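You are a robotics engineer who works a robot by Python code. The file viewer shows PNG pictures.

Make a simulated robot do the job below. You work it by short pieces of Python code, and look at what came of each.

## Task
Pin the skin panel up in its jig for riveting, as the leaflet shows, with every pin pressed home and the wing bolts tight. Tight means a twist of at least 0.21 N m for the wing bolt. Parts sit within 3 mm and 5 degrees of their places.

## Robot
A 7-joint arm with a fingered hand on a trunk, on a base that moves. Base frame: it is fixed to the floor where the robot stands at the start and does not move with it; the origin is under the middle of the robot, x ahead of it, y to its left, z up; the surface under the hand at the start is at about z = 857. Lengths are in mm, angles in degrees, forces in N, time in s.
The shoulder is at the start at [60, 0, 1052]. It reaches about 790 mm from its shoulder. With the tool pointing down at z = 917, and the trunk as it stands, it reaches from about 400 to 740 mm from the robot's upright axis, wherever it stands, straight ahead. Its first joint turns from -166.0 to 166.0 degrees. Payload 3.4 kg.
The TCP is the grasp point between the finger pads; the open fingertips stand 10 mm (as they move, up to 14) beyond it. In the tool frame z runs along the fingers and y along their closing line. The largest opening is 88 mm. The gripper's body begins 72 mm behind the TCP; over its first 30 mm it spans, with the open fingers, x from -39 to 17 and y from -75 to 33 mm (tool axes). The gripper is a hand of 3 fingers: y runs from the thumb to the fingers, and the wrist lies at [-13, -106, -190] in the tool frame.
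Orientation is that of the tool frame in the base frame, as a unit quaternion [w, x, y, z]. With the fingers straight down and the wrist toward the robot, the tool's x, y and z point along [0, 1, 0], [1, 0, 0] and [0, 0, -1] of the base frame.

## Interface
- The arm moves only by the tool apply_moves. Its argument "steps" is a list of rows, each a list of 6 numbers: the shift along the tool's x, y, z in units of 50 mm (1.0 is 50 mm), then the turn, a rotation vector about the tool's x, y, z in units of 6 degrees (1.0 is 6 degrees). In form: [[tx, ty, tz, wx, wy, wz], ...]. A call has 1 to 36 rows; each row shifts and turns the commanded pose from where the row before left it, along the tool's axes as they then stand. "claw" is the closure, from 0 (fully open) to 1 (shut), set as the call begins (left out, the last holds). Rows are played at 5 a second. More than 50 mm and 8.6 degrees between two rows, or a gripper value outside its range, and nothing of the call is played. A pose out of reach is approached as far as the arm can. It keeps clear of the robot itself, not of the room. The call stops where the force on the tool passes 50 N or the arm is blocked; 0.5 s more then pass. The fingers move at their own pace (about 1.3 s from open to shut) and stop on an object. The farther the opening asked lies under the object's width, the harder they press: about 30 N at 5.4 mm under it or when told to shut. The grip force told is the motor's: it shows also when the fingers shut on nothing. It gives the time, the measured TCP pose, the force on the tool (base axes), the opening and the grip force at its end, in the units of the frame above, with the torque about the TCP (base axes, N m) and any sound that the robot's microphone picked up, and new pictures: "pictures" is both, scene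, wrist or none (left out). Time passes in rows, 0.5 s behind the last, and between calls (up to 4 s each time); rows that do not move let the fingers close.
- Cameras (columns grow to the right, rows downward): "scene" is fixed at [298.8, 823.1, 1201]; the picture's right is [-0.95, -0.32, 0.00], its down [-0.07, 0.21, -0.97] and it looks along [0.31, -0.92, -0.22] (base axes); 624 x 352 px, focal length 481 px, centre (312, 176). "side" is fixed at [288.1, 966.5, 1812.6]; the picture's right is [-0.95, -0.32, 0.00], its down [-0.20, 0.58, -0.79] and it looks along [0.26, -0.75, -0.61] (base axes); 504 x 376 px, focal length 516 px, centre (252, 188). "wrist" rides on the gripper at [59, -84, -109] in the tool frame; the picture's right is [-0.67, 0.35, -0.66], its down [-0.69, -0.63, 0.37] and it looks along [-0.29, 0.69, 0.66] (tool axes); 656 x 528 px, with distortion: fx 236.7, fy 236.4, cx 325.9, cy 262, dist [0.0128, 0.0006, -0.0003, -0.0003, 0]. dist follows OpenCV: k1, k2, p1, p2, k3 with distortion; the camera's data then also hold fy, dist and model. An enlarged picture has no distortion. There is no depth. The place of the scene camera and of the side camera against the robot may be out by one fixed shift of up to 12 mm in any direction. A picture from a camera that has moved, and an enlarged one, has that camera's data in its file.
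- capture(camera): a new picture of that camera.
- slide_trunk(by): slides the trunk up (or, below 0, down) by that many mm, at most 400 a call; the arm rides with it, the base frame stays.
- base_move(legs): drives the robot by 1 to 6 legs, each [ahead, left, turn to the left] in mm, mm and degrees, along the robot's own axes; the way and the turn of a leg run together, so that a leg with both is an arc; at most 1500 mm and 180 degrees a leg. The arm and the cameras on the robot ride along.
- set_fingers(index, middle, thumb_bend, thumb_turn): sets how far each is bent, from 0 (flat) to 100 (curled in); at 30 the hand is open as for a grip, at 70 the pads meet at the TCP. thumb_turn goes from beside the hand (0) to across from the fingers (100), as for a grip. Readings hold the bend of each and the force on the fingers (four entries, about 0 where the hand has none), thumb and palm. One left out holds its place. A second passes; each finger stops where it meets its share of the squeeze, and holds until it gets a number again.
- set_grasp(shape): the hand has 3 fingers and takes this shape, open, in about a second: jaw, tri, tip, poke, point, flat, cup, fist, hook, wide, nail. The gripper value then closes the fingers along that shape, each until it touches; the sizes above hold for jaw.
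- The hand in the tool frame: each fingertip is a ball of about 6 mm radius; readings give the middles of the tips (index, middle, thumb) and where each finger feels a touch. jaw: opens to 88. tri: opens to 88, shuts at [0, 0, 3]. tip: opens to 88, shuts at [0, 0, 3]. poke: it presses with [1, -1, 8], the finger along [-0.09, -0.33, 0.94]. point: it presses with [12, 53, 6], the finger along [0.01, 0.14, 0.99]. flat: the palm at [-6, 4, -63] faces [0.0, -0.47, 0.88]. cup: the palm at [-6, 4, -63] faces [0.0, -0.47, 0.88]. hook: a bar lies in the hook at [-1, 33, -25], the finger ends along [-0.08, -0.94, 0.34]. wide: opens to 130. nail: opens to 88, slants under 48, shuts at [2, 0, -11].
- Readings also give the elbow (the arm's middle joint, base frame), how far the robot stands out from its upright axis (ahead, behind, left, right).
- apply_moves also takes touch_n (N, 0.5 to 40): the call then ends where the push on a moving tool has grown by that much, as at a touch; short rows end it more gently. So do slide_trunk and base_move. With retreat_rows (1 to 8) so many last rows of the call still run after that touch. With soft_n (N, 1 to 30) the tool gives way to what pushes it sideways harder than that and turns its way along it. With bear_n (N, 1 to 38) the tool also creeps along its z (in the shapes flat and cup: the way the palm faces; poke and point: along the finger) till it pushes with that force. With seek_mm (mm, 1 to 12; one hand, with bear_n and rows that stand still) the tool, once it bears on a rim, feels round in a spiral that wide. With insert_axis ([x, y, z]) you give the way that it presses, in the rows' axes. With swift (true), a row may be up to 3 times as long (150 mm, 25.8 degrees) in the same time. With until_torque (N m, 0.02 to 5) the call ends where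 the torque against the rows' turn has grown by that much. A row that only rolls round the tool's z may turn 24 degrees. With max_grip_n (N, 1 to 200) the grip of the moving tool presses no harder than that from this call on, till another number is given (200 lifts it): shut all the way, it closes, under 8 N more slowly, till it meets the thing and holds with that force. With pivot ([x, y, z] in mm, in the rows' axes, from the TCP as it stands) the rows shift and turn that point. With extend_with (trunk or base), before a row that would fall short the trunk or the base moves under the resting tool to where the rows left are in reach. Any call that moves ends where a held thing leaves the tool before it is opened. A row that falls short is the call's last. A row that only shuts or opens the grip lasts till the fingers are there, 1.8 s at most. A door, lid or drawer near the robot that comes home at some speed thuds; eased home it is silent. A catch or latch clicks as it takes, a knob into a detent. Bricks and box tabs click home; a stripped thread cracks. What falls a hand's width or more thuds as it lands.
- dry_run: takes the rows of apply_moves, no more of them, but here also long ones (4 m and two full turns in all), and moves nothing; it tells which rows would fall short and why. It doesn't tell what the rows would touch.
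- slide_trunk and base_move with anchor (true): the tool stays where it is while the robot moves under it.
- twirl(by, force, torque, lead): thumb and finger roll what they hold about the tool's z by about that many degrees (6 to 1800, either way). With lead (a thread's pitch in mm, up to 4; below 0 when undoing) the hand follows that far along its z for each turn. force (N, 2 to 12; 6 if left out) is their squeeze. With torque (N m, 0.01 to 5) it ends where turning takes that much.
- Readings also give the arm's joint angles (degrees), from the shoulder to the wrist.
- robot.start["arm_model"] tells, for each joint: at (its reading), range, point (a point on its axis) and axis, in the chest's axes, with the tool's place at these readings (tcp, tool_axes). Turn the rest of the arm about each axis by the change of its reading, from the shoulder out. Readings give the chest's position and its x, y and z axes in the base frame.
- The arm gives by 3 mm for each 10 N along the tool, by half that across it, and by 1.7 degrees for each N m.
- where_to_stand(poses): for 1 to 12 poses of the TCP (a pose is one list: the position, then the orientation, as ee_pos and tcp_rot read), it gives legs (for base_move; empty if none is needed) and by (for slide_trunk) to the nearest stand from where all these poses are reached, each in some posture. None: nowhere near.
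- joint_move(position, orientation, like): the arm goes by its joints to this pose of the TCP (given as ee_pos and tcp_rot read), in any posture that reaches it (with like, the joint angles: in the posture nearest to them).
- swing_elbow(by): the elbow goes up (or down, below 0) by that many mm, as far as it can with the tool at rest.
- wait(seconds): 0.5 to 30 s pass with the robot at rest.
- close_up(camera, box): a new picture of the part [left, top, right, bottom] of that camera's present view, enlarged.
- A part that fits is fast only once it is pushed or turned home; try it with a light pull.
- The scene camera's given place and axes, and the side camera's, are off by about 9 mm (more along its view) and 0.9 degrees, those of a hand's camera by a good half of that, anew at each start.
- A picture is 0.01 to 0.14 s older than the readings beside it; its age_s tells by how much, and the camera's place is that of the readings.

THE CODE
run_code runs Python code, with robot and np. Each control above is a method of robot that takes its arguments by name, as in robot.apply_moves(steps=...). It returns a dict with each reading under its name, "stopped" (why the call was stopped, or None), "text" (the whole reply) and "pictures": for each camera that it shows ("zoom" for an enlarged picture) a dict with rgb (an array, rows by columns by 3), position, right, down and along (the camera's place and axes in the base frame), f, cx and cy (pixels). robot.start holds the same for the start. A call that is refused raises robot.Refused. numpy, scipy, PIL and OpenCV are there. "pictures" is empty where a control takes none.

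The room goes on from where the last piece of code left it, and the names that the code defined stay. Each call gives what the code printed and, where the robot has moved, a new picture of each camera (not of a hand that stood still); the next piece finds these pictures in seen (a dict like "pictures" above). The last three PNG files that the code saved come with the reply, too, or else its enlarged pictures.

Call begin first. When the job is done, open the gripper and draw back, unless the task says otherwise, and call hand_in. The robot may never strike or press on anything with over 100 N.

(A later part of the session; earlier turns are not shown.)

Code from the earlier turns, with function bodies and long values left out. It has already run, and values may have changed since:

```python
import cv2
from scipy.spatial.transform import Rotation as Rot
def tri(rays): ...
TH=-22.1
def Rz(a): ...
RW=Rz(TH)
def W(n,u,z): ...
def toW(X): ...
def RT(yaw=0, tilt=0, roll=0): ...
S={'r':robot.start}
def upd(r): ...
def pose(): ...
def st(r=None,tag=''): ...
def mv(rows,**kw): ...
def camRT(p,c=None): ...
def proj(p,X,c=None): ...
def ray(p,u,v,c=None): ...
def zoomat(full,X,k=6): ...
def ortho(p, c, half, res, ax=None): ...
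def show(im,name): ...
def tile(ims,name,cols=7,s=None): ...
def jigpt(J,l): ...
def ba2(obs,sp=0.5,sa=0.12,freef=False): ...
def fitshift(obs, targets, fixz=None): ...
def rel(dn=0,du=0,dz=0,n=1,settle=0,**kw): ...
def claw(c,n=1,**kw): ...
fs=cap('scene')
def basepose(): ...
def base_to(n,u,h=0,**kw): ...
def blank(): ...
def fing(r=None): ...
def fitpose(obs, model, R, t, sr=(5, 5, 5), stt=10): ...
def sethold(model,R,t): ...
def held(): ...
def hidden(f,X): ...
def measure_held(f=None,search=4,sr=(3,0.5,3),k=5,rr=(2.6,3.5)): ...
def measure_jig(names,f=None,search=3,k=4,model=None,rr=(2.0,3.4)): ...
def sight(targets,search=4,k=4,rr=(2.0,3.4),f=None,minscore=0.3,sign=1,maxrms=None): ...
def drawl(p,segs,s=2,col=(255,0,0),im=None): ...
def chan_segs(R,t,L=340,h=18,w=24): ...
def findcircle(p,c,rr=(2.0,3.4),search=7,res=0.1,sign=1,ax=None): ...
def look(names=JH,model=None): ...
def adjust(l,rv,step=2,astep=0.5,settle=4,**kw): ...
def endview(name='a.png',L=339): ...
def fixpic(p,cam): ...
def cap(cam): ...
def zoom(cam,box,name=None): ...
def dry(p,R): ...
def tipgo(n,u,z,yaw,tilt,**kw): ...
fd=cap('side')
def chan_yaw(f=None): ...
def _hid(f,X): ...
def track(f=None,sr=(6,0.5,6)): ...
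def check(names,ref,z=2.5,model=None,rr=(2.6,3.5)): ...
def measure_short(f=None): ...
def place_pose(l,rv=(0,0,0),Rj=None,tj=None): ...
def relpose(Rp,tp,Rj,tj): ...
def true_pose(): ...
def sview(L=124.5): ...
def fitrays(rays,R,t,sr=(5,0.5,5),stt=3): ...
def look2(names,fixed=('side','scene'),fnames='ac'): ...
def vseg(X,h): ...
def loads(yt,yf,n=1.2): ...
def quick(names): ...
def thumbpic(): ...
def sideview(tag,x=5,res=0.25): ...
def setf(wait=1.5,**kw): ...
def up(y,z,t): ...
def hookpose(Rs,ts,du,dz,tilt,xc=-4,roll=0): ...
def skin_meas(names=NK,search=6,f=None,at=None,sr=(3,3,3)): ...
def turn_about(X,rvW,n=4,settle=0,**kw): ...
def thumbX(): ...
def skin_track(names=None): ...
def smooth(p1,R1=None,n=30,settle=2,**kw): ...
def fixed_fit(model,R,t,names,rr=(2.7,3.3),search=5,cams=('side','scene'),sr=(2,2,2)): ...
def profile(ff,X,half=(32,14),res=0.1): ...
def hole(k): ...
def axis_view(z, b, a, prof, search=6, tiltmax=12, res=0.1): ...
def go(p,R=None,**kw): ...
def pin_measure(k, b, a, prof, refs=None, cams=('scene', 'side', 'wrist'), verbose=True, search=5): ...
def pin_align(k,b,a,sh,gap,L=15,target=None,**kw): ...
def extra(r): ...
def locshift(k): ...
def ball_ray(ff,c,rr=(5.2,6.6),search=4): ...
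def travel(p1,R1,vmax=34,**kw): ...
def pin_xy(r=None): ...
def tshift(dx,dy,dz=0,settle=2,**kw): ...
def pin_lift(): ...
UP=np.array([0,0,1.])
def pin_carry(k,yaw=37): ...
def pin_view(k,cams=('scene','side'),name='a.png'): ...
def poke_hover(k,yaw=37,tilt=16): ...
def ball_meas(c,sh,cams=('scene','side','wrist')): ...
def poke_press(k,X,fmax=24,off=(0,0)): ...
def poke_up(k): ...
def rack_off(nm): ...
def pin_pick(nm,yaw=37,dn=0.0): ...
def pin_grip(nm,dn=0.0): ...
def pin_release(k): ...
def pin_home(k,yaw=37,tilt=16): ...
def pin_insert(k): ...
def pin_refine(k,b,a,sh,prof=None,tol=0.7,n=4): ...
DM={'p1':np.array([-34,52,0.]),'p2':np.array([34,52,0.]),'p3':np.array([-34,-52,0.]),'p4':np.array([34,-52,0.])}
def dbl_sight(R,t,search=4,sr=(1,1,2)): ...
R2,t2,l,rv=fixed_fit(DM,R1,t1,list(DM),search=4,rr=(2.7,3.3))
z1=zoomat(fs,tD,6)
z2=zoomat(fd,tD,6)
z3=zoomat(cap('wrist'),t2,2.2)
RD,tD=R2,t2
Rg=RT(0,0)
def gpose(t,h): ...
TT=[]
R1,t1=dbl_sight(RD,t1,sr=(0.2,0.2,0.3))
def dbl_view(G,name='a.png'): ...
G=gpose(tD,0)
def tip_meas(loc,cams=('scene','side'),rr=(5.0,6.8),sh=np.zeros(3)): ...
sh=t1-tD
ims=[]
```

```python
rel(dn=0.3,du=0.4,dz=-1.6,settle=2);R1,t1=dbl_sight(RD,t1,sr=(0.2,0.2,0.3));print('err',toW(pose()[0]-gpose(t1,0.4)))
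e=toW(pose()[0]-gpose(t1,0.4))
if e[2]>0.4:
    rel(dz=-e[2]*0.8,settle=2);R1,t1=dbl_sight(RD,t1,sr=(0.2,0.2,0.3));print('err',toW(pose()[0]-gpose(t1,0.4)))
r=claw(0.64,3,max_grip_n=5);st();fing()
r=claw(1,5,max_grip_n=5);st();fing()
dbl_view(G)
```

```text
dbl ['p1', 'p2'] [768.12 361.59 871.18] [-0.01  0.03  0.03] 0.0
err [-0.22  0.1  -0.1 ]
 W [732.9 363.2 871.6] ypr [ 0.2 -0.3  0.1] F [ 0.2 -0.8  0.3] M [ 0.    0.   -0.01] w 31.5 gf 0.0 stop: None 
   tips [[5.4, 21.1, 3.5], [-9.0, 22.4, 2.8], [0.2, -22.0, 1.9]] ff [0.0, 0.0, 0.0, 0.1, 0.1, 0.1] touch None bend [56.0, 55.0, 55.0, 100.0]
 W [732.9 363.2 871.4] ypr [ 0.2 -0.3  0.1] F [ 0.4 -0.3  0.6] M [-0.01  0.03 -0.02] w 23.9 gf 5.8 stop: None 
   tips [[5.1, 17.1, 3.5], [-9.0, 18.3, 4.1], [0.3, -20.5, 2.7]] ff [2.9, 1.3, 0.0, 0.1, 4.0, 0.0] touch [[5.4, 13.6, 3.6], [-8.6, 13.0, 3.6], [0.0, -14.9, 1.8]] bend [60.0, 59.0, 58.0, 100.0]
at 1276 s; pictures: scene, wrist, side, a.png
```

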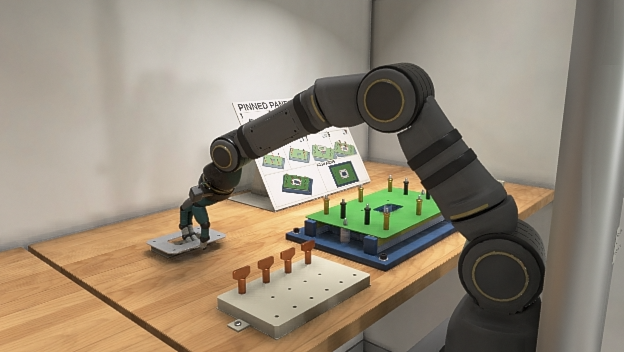

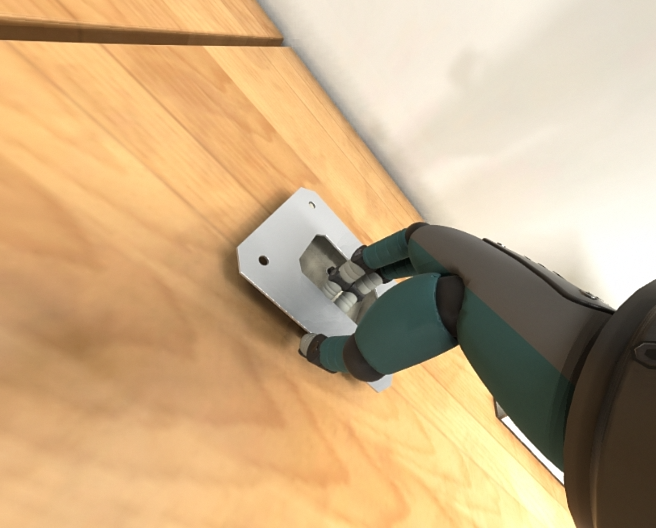

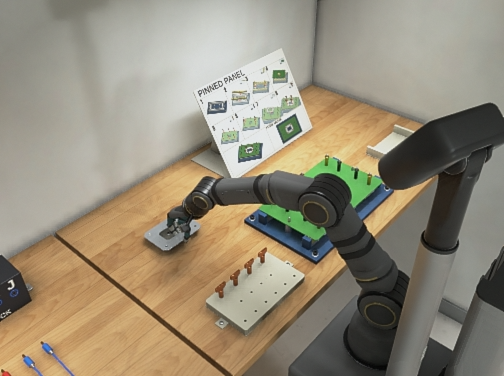

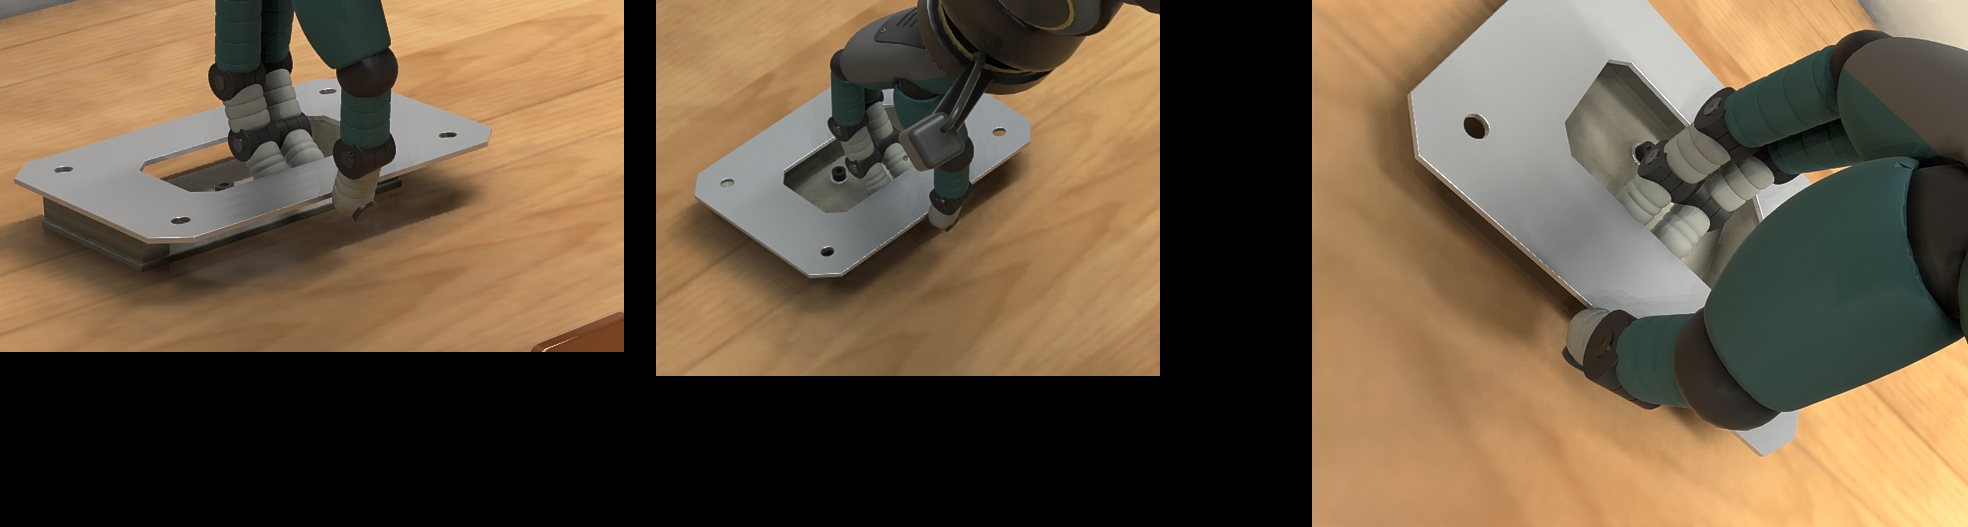

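```python
def dbl_fixed(R,t,search=4,sr=(4,4,3)):
    rays=[];S['ax']=(R[:,0],R[:,1]);ims=[]
    for ff in (fd,fs):
        o=sight({k:t+R@v for k,v in DM.items()},f=ff,k=6,rr=(2.7,3.3),search=search,minscore=0.45,maxrms=0.2);ims+=S['ims']
        for k,d in o.items(): rays.append((DM[k],*ray(d['p'],*d['uv']),0.12))
    S['ax']=None;S['ims']=ims
    if len(rays)<4: raise RuntimeError('too few')
    R,t,e=fitrays(rays,R,t,sr=sr,stt=3)
    print('fixed',len(rays),toW(t),np.degrees(Rot.from_matrix(RW.T@R).as_rotvec()),'max',e.max().round(2));return R,t
r=claw(1,4,max_grip_n=9);st();fing()
Rd,td=dbl_fixed(RD,tD)
r=rel(dz=3,n=4,settle=2);st();fing()
Rd,td=dbl_fixed(Rd,td+[0,0,2])
r=rel(dz=3,n=4,settle=2);st();fing()
Rd,td=dbl_fixed(Rd,td+[0,0,2.5])
upd(robot.wait(seconds=6));st();fing()
Rd,td=dbl_fixed(Rd,td)
dbl_view(G)
```

```text
W [732.9 363.2 871.5] ypr [ 0.2 -0.3  0.1] F [-0.7  0.6 -0.8] M [ 0.01 -0.03 -0.03] w 13.3 gf 4.2 stop: None 
   tips [[5.4, 9.7, 2.8], [-8.4, 11.1, 3.2], [-0.7, -11.0, 1.6]] ff [0.9, 0.0, 0.0, 0.1, 0.8, 0.1] touch [[4.9, 13.0, -12.7], None, [1.4, -13.8, -19.9]] bend [67.0, 66.0, 64.0, 100.0]
Traceback (most recent call last):
  File "code156", line 11, in <module>
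    Rd,td=dbl_fixed(RD,tD)
          ~~~~~~~~~^^^^^^^
  File "code156", line 7, in dbl_fixed
    if len(rays)<4: raise RuntimeError('too few')
                    ^^^^^^^^^^^^^^^^^^^^^^^^^^^^^
RuntimeError: too few
at 1277 s; pictures: scene, wrist, side, 2495_zoom.png, 2496_zoom.png, 2497_zoom.png
```

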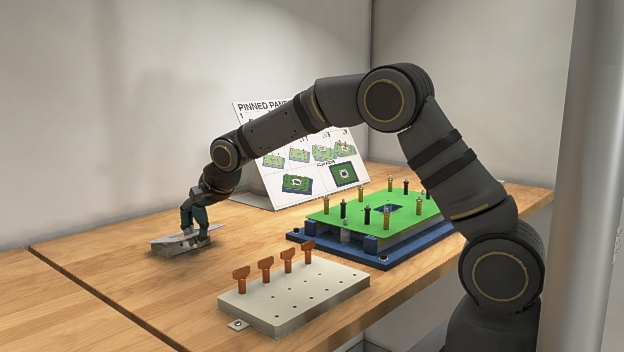

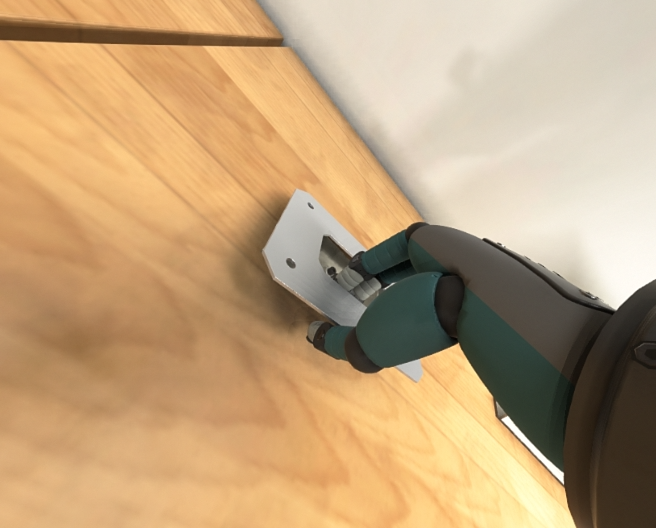

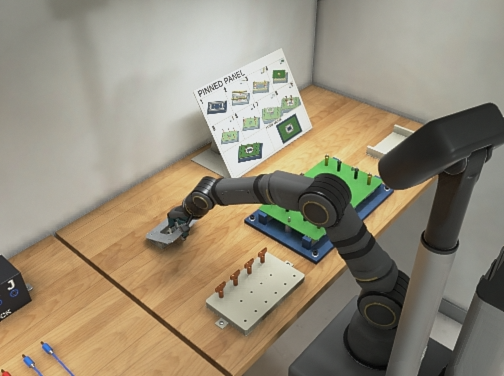

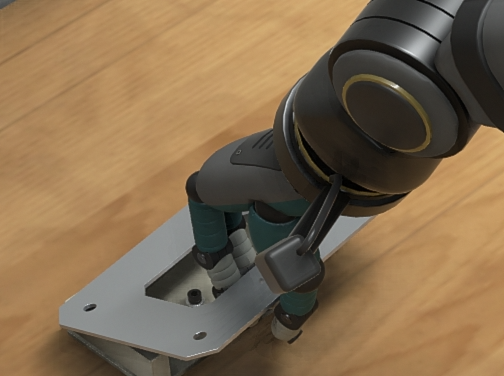

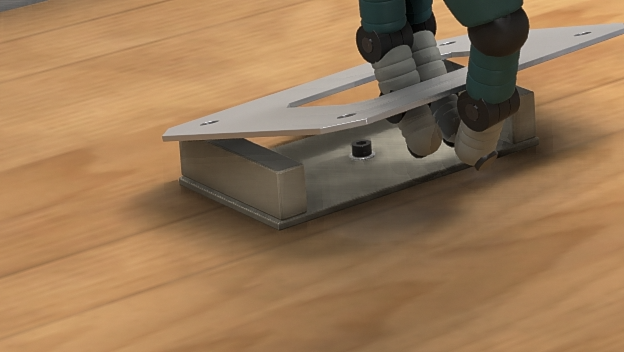

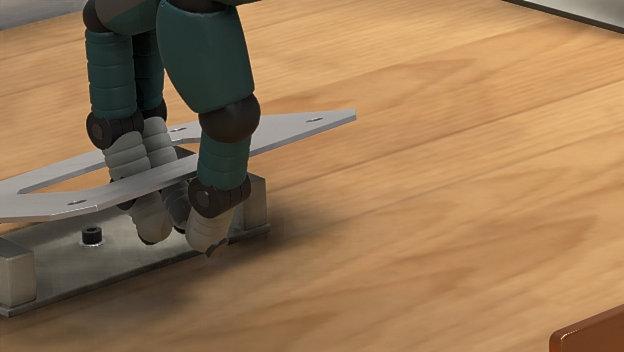

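```python
upd(robot.wait(seconds=1.5));st();fing()
dbl_view(G+W(15,0,10))
```

```text
W [733.  363.3 871.6] ypr [ 0.2 -0.3  0.1] F [ 0.3 -1.3 -0.3] M [ 0.02 -0.02 -0.01] w 6.7 gf 7.4 stop: None 
   tips [[4.7, 5.7, 1.7], [-9.9, 6.2, 1.8], [0.5, -5.5, 0.8]] ff [3.6, 0.0, 0.1, 0.0, 3.3, 0.0] touch [[6.6, 12.5, -18.8], None, [0.7, -13.1, -27.9]] bend [71.0, 70.0, 66.0, 100.0]
at 1279 s; pictures: scene, wrist, side, a.png
```

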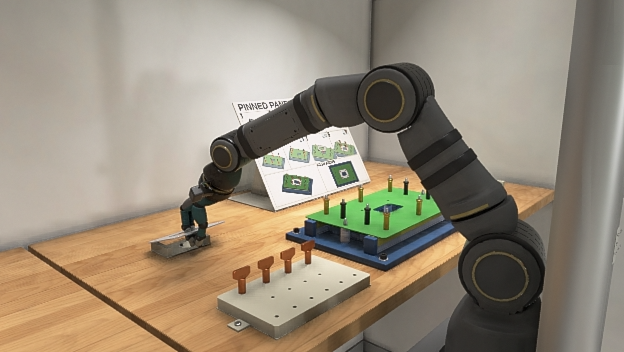

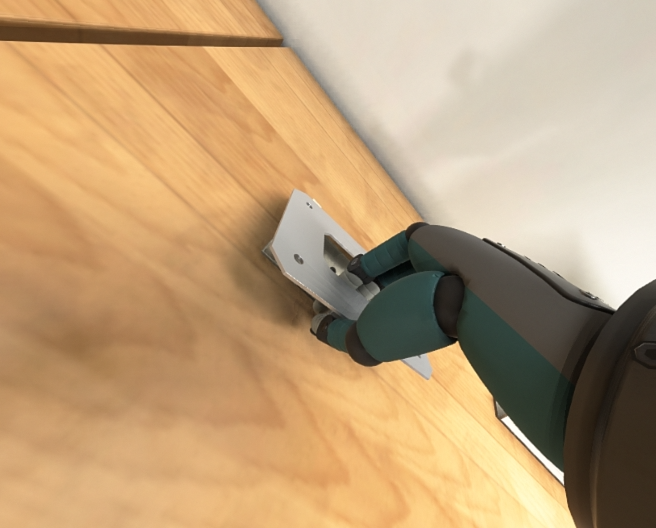

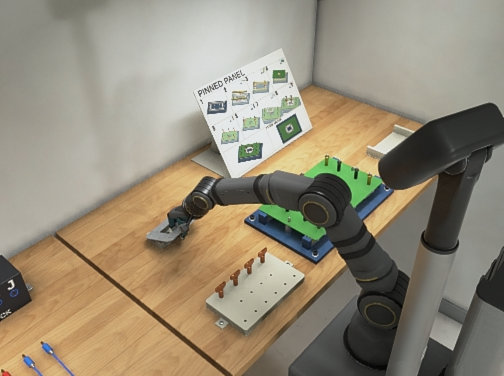

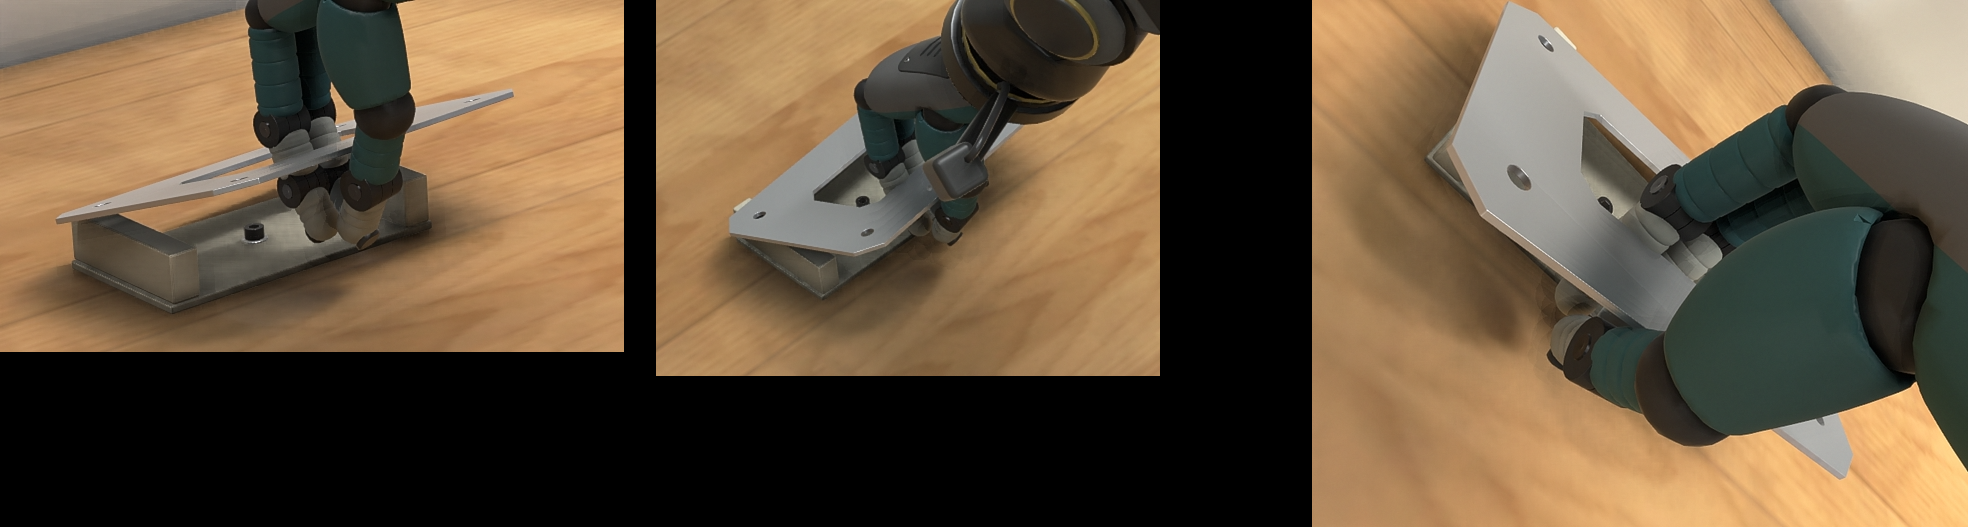

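```python
ims=[]
for c_ in (0.9,0.85,0.8,0.76,0.72,0.68,0.64,0.6,0.55):
    r=claw(c_,2);print(c_,r['grip_width'],r['finger forces'],r.get('touch'),extra(r))
    ims.append(cv2.resize(zoomat(fs,tD,5)['rgb'],None,fx=0.6,fy=0.6,interpolation=cv2.INTER_AREA))
tile(ims,'a.png',cols=3)
```

```text
0.9 9.5 [0.4, 0.0, 0.0, 0.0, 0.5, 0.1] [[6.1, 13.0, -18.7], None, [1.3, -12.7, -26.9]] {}
0.85 14.0 [0.1, 0.0, 0.1, 0.0, 0.2, 0.0] None {}
0.8 18.1 [0.1, 0.0, 0.0, 0.0, 0.2, 0.0] None {}
0.76 20.5 [0.0, 0.4, 0.0, 0.0, 0.0, 0.0] None {}
0.72 23.4 [0.1, 0.2, 0.1, 0.0, 0.2, 0.1] None {}
0.68 26.9 [0.0, 0.3, 0.0, 0.1, 0.1, 0.0] None {}
0.64 30.6 [0.0, 0.0, 0.0, 0.1, 0.1, 0.1] None {}
0.6 34.7 [0.0, 0.0, 0.0, 0.0, 0.0, 0.0] None {}
0.55 38.3 [0.0, 0.0, 0.0, 0.1, 0.1, 0.0] None {}
at 1285 s; pictures: scene, wrist, side, a.png
```

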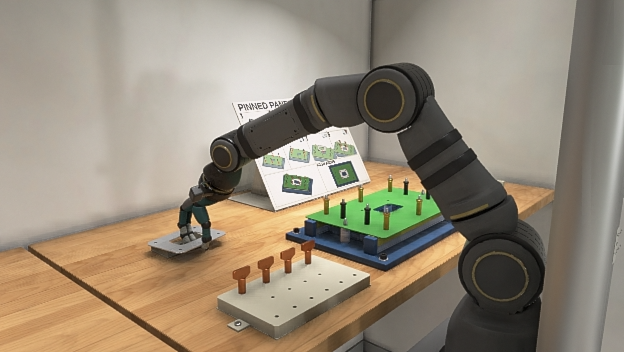

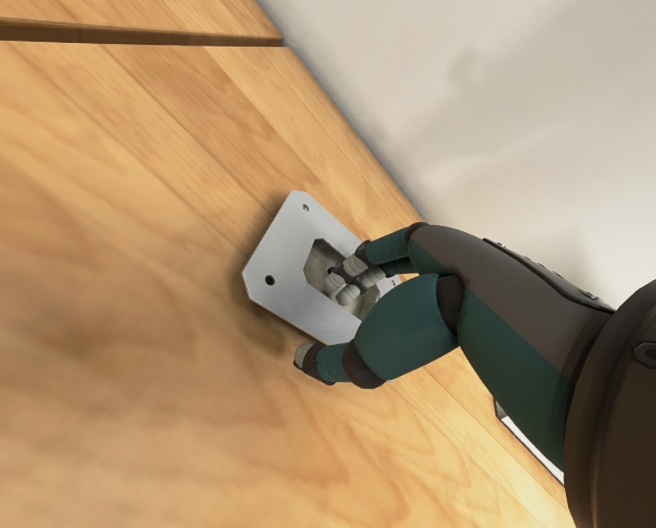

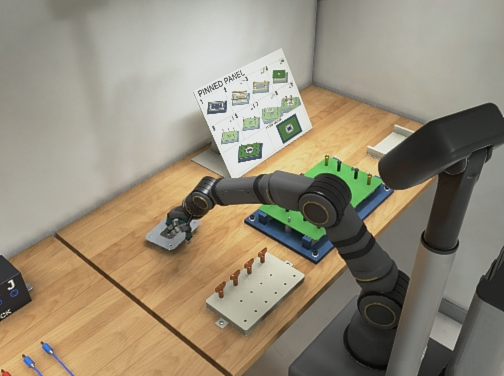

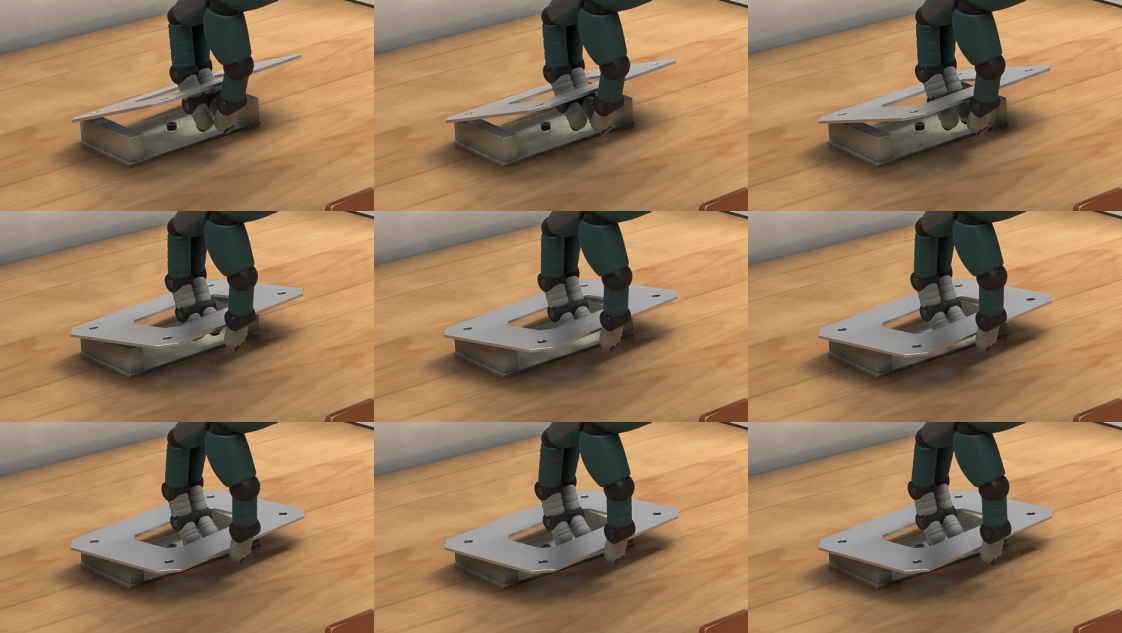

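```python
r=rel(dz=10,n=5,touch_n=2);r=rel(dz=50,n=5,touch_n=3);st()
f=cap('wrist');z3=zoomat(f,tD,1.6)
im,X=ortho(z3,tD,(80,100),0.4);show(im,'a.png')
Rq=RD@Rz(10);
try:
    R1,t1=dbl_sight(Rq,tD+W(0,-8,0),search=9,sr=(1,1,10));RD,tD=dbl_fixed(R1,t1)
except Exception as e: print(e)
KIN={}
for bi,bt in ((65,45),(70,50),(75,55),(80,60),(85,62),(90,64)):
    r=setf(wait=0.6,index=bi,middle=bi,thumb_bend=bt,thumb_turn=100);KIN[(bi,bt)]=r['fingertips'];print(bi,bt,r['bend'],r['fingertips'],r['finger forces'])
```

```text
W [733.1 363.1 933. ] ypr [ 0.2 -0.3  0.1] F [-0.1 -1.  -0.1] M [0.03 0.01 0.  ] w 38.3 gf 0.1 stop: None 
dbl ['p1', 'p2'] [769.02 357.88 874.25] [ 0.06 -0.07  9.72] 0.0
fixed 7 [769.09 358.02 873.73] [-0.    0.02  9.81] max 0.11
65 45 [65.0, 65.0, 49.0, 100.0] [[4.7, 11.3, 4.6], [-9.1, 12.1, 2.2], [0.1, -33.8, 1.9]] [0.0, 0.0, 0.1, 0.0, 0.0, 0.0]
70 50 [70.0, 70.0, 55.0, 100.0] [[4.9, 6.3, 4.1], [-10.0, 6.0, 3.2], [0.0, -29.2, 3.1]] [0.0, 0.0, 0.1, 0.1, 0.0, 0.0]
75 55 [72.0, 75.0, 58.0, 100.0] [[5.2, 2.0, 2.0], [-8.4, -1.8, -3.9], [0.3, -23.5, 3.5]] [0.0, 0.1, 0.1, 0.0, 0.0, 0.0]
80 60 [75.0, 80.0, 60.0, 100.0] [[4.5, -3.4, -3.0], [-8.9, -7.7, -13.4], [-0.6, -17.4, 2.7]] [0.0, 0.0, 0.0, 0.1, 0.0, 0.0]
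85 62 [81.0, 85.0, 45.0, 100.0] [[4.3, -10.5, -13.3], [-8.4, -10.8, -22.9], [0.5, -15.8, 3.6]] [0.0, 0.0, 0.0, 0.0, 0.1, 0.0]
90 64 [84.0, 90.0, 43.0, 100.0] [[3.2, -13.2, -20.3], [-7.4, -12.4, -32.0], [1.2, -15.8, 3.6]] [0.0, 0.1, 0.0, 0.0, 0.1, 0.1]
at 1300 s; pictures: scene, wrist, side, a.png
```

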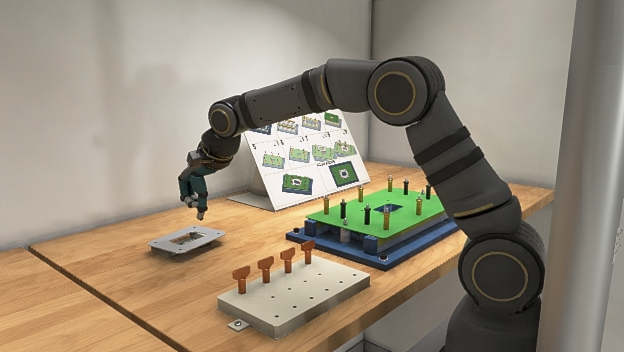

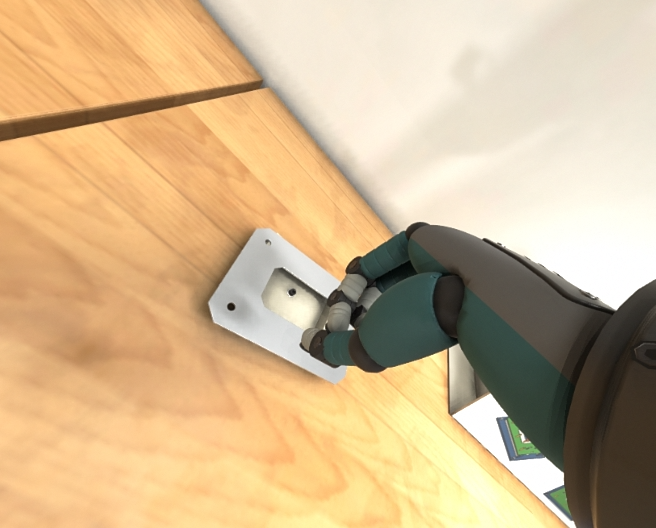

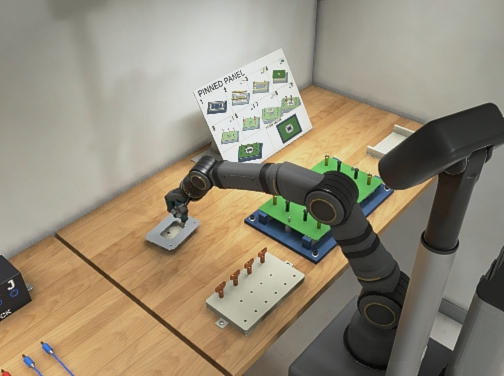

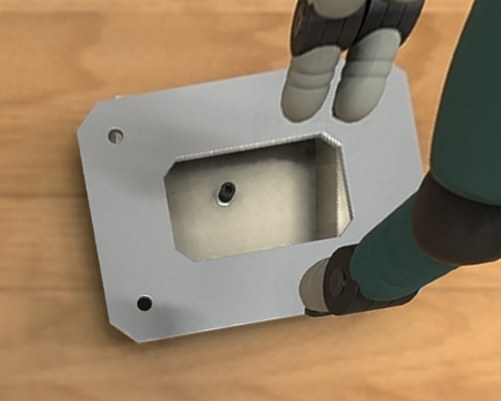

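```python
upd(robot.set_grasp(shape='jaw'));claw(0.6,2,max_grip_n=10)
travel(W(690,430,985),RT(32,0));st()
def sideview(tag,half=(42,48),c=(0,0,-22)):
    p,R=pose();C=p+R@np.array(c,float);z=zoomat(fs,C,5)
    im,X=ortho(z,C,half,0.22,(-R[:,2],R[:,1]))
    def P(y,zz): return (int((half[1]-(y-c[1]))/0.22),int((half[0]+(zz-c[2]))/0.22))
    for y in range(-40,41,10):
        for zz in range(-60,20,10): cv2.circle(im,P(y,zz),3 if (y,zz)==(0,0) else 1,(255,0,0),-1)
    cv2.putText(im,tag,(5,20),0,0.6,(255,255,0),2);print(tag,S['r']['bend'],S['r']['fingertips']);return im
v=pose()[0]-camRT(fs)[0];print(pose()[1].T@v/np.linalg.norm(v))
ims=[]
claw(0.9,3);ims.append(sideview('jaw .9'))
setf(wait=0.6,index=74,middle=74,thumb_bend=45,thumb_turn=100);ims.append(sideview('74/45'))
setf(wait=0.6,index=79,middle=78,thumb_bend=30,thumb_turn=100);ims.append(sideview('79/30'))
setf(wait=0.6,index=45,middle=45,thumb_bend=80,thumb_turn=100);ims.append(sideview('45/80'))
setf(wait=0.6,thumb_bend=92);ims.append(sideview('45/92'))
upd(robot.set_grasp(shape='nail'));claw(0.66,4);ims.append(sideview('nail .66'))
claw(0.9,3);ims.append(sideview('nail .9'))
upd(robot.set_grasp(shape='hook'));ims.append(sideview('hook',c=(0,15,-22)))
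tile(ims,'a.png',cols=4)
```

```text
W [690.2 429.1 984.9] ypr [31.9  0.2  0.1] F [-0.  -0.8 -0.2] M [ 0.01  0.02 -0.02] w 36.4 gf 0.1 stop: None 
[-0.87  0.42  0.26]
jaw .9 [68.0, 67.0, 67.0, 100.0] [[5.2, 8.0, 2.8], [-9.8, 9.8, 2.8], [0.4, -8.7, 2.5]]
74/45 [74.0, 74.0, 46.0, 100.0] [[4.5, -0.7, -1.8], [-7.9, 0.9, -1.9], [0.8, -36.1, 3.3]]
79/30 [79.0, 78.0, 35.0, 98.0] [[3.7, -8.8, -9.3], [-7.9, -5.0, -10.7], [-0.2, -50.4, 0.4]]
45/80 [50.0, 52.0, 79.0, 100.0] [[5.1, 27.1, 4.6], [-8.7, 25.9, 3.6], [2.7, 6.8, -4.4]]
45/92 [45.0, 45.0, 97.0, 71.0] [[4.7, 32.9, 2.8], [-8.8, 32.9, 4.2], [13.0, 16.3, -10.3]]
nail .66 [66.0, 93.0, 49.0, 100.0] [[0.6, 20.9, -10.3], [-8.1, -3.0, -39.5], [1.2, -21.6, -10.6]]
nail .9 [73.0, 93.0, 50.0, 100.0] [[2.6, 10.6, -10.2], [-7.1, -2.6, -40.7], [1.8, -10.5, -11.1]]
hook [57.0, 49.0, 78.0, 16.0] [[6.3, 29.0, -13.2], [-9.5, 33.3, -7.7], [40.8, 41.6, -34.7]]
at 1322 s; pictures: scene, wrist, side, a.png
```

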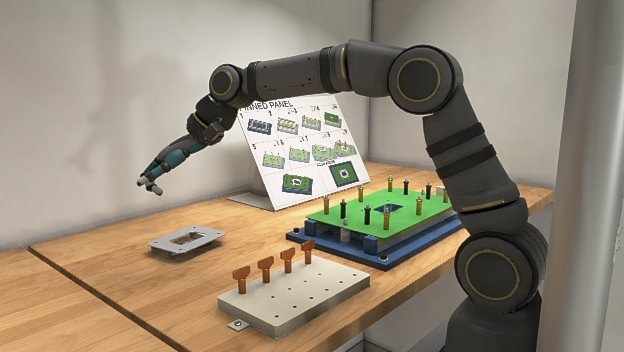

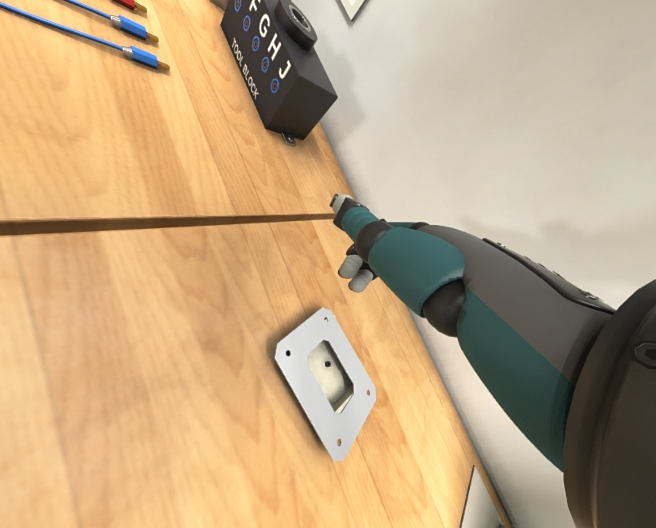

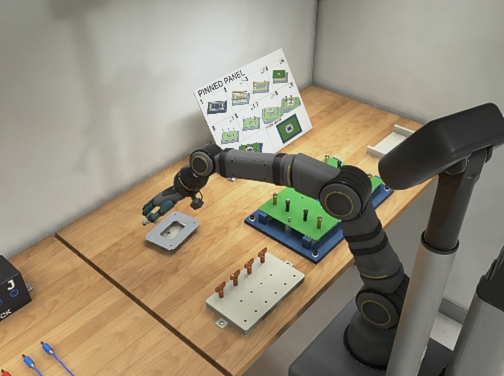

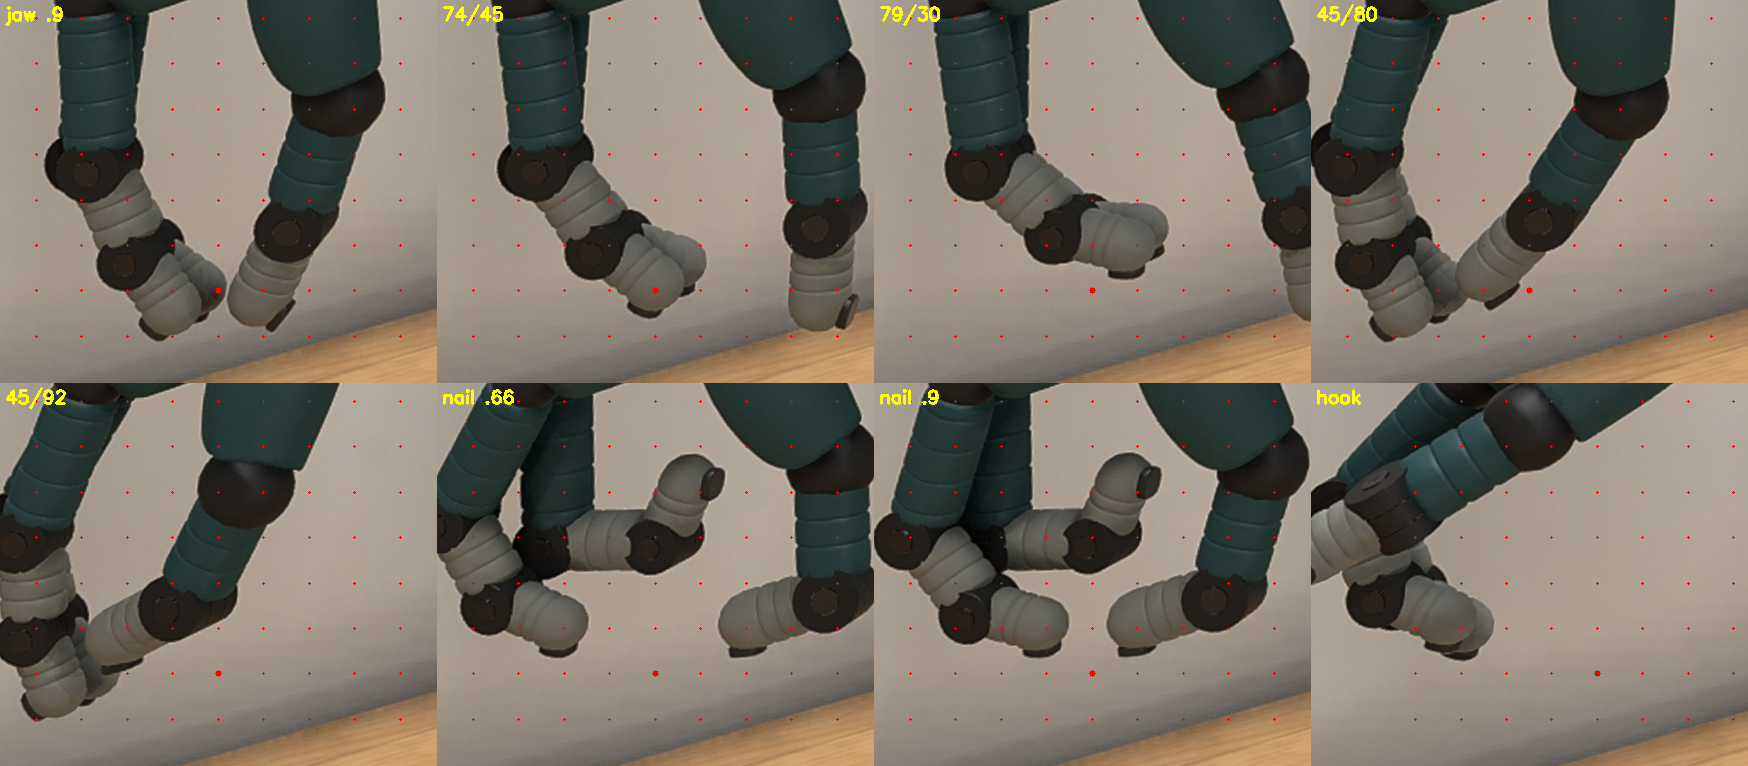

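```python
upd(robot.set_grasp(shape='nail'));claw(0.66,4)
r=setf(wait=1.0,index=75.5,middle=75.5);ims=[sideview('nail+75.5')]
r=setf(wait=1.0,index=77,middle=76.5);ims.append(sideview('nail+77'))
z=zoom('side',[252,188,504,376]);im=z['rgb'].copy()
b=basepose();print(b,S['r']['chest position'],S['r']['trunk travel left (down, up)'])
for zz,col in ((851,(255,0,0)),(810,(255,255,0))):
    a_=proj(z,W(350,100,zz));b_=proj(z,W(350,500,zz));cv2.line(im,tuple(int(x) for x in a_),tuple(int(x) for x in b_),col,1)
ims.append(im);tile(ims,'a.png',cols=3)
```

```text
nail+75.5 [74.0, 85.0, 49.0, 100.0] [[5.1, 2.0, -5.3], [-8.0, -7.2, -23.9], [1.2, -21.1, -10.6]]
nail+77 [77.0, 78.0, 48.0, 100.0] [[3.8, -7.0, -6.2], [-8.1, -5.1, -8.4], [1.2, -21.1, -10.6]]
[126.86 259.06   0.  ] [216.4, 193.4, 952.8] [-426.0, 164.0]
at 1330 s; pictures: scene, wrist, side, a.png
```

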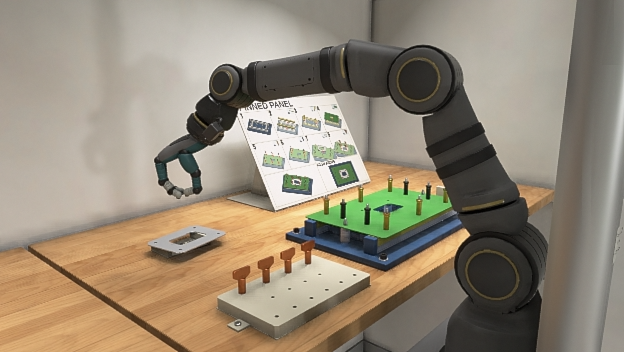

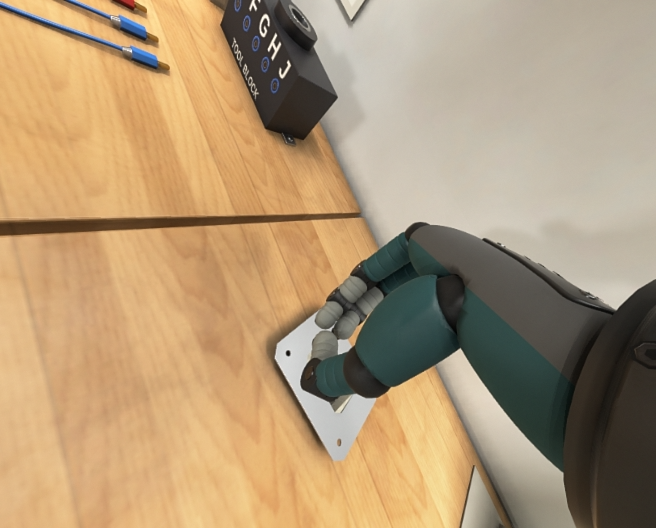

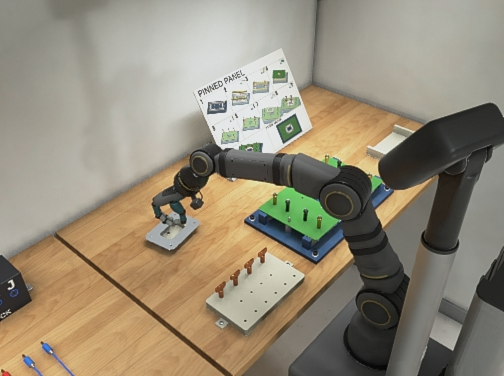

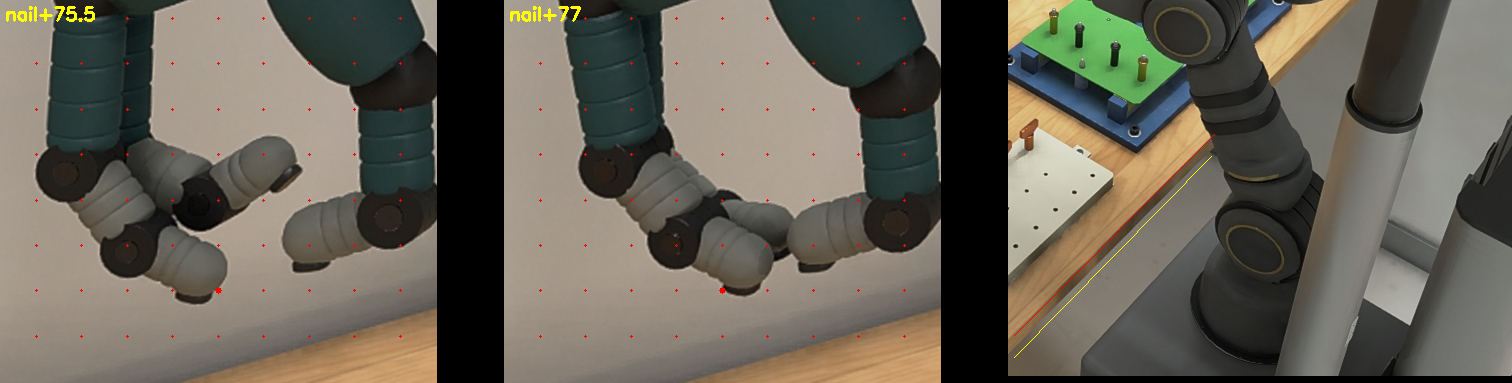

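```python
for uv in ((75,357),(185,252)):
    o_,d_=ray(z,*uv);print([toW(o_+d_*(zz-o_[2])/d_[2]).round(0) for zz in (740,770,800)])
# stand base plate height
zs=zoomat(fs,W(782,365,865),6);show(zs['rgb'],'a.png')
o_,d_=ray(fs,130,315);print('seam',toW(o_+d_*(851-o_[2])/d_[2]))
```

```text
[array([320., 412., 740.]), array([309., 428., 770.]), array([297., 445., 800.])]
[array([307., 197., 740.]), array([296., 219., 770.]), array([285., 242., 800.])]
seam [607.67 570.12 851.  ]
at 1330 s; pictures: a.png
```

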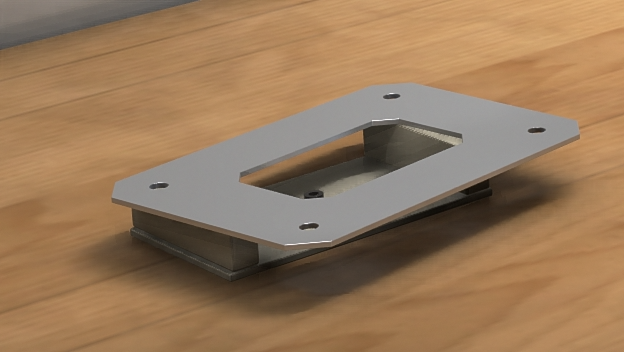

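```python
upd(robot.slide_trunk(by=80));base_to(147,290);st()
PHI=30;YD=9.8;Rh=RT(YD,-PHI)
travel(W(735,370,960),Rh);st();print(S['r']['joint angles'])
upd(robot.set_grasp(shape='nail'));claw(0.68,4,max_grip_n=4)
setf(wait=1.5,index=70,middle=70);r=setf(wait=1.0,index=70,middle=70);fing();t70=np.array(r['fingertips'])
def sidew(tag,c=None,half=(35,50),R_=None):
    p,R=pose();C=p+np.array([0,0,12.]) if c is None else c;z=zoomat(fs,C,5)
    e=R[:,1].copy();e[2]=0;e/=np.linalg.norm(e)
    im,X=ortho(z,C,half,0.2,(UP,e))
    for y in range(-40,41,10):
        for zz in range(-30,31,10): cv2.circle(im,(int((half[1]-y)/0.2),int((half[0]-zz)/0.2)),1,(255,0,0),-1)
    cv2.putText(im,tag,(5,20),0,0.6,(255,255,0),2);return im
ims=[sidew('70')]
r=setf(wait=1.0,index=74,middle=74);fing();t74=np.array(r['fingertips']);ims.append(sidew('74'))
R=pose()[1]
for t_ in (t70,t74): print((Rz(-TH-YD)@R@t_.T).T.round(1))
tile(ims,'a.png')
```

```text
base [147.  292.1  -0.2] None
 W [ 709.4  461.6 1063.7] ypr [31.8  0.2  0.1] F [-0.3  0.5  0.2] M [0.01 0.04 0.02] w 0.2 gf 0.0 stop: None 
 W [735.8 370.  958.9] ypr [ 10.1 -29.9   0.1] F [ 0.1 -0.2  0.3] M [ 0.01 -0.04  0.  ] w 0.2 gf 0.0 stop: None 
[-7.8, 50.8, -1.0, 44.4, 1.4, 77.7, -3.4]
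   tips [[5.5, -2.2, -3.1], [-7.8, -4.1, -25.0], [0.4, -21.2, -10.9]] ff [0.1, 0.0, 0.0, 0.0, 0.0, 0.1] touch None bend [75.0, 84.0, 50.0, 100.0]
   tips [[5.5, -3.0, -2.4], [-8.0, -5.4, -18.0], [0.4, -21.2, -10.9]] ff [0.1, 0.1, 0.0, 0.0, 0.0, 0.0] touch None bend [75.0, 81.0, 50.0, 100.0]
[[ -0.4   5.5   3.8]
 [  8.9  -7.7  23.7]
 [-13.    0.3  20. ]]
[[ -1.5   5.5   3.6]
 [  4.3  -8.   18.3]
 [-13.    0.3  20. ]]
at 1346 s; pictures: scene, wrist, side, a.png
```

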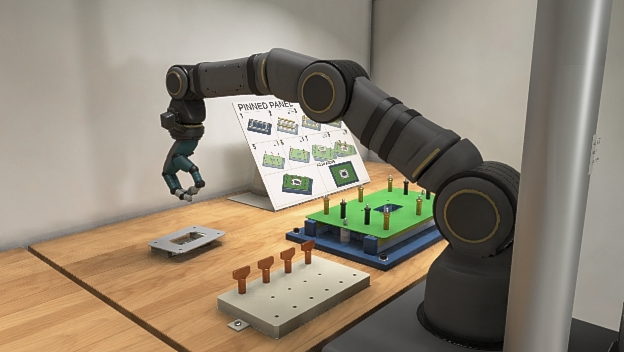

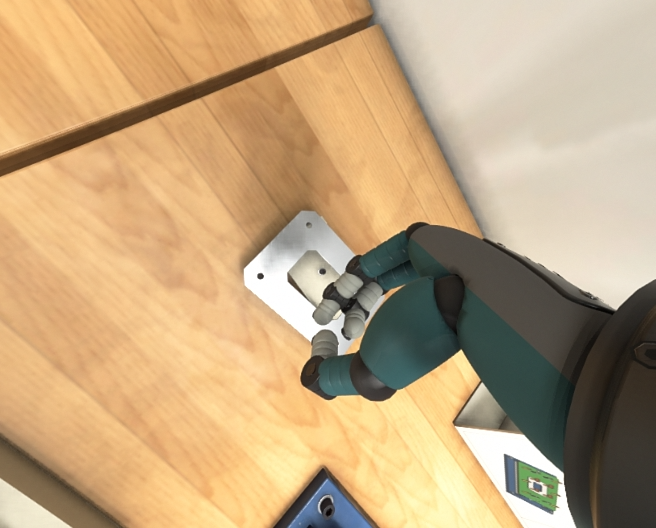

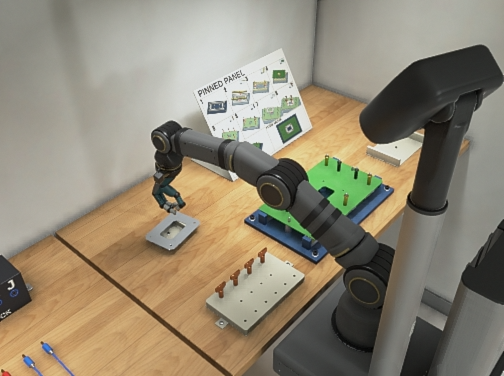

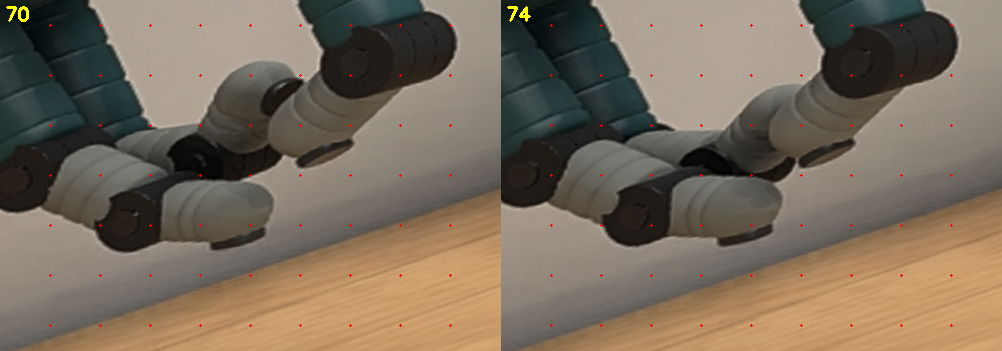

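```python
mv([[0]*6],max_grip_n=12)
for b_ in (50,50,50,60,70,70,74,70,74):
    r=setf(wait=0.8,index=b_,middle=b_);print(b_,r['bend'],r['fingertips'])
show(sidew('74'),'a.png')
```

```text
50 [50.0, 50.0, 50.0, 100.0] [[3.3, 27.5, 4.1], [-9.3, 28.7, 2.7], [0.4, -21.2, -10.9]]
50 [50.0, 50.0, 50.0, 100.0] [[3.3, 27.5, 4.1], [-9.3, 28.7, 2.7], [0.4, -21.2, -10.9]]
50 [50.0, 50.0, 50.0, 100.0] [[3.3, 27.5, 4.1], [-9.3, 28.7, 2.7], [0.4, -21.2, -10.9]]
60 [59.0, 60.0, 50.0, 100.0] [[4.8, 17.5, 4.2], [-9.2, 16.6, 3.2], [0.4, -21.2, -10.9]]
70 [70.0, 69.0, 50.0, 100.0] [[5.1, 6.2, 3.2], [-8.3, 6.4, 4.4], [0.4, -21.2, -10.9]]
70 [70.0, 69.0, 50.0, 100.0] [[5.1, 6.2, 3.2], [-8.3, 6.4, 4.4], [0.4, -21.2, -10.9]]
74 [74.0, 74.0, 50.0, 100.0] [[4.9, -1.5, -1.1], [-8.9, -1.4, -2.4], [0.4, -21.2, -10.9]]
70 [70.0, 70.0, 50.0, 100.0] [[4.7, 6.0, 3.6], [-9.2, 6.3, 3.2], [0.4, -21.2, -10.9]]
74 [74.0, 74.0, 50.0, 100.0] [[5.3, -1.7, -1.2], [-9.4, -0.5, -2.6], [0.4, -21.2, -10.9]]
at 1364 s; pictures: scene, wrist, side, a.png
```

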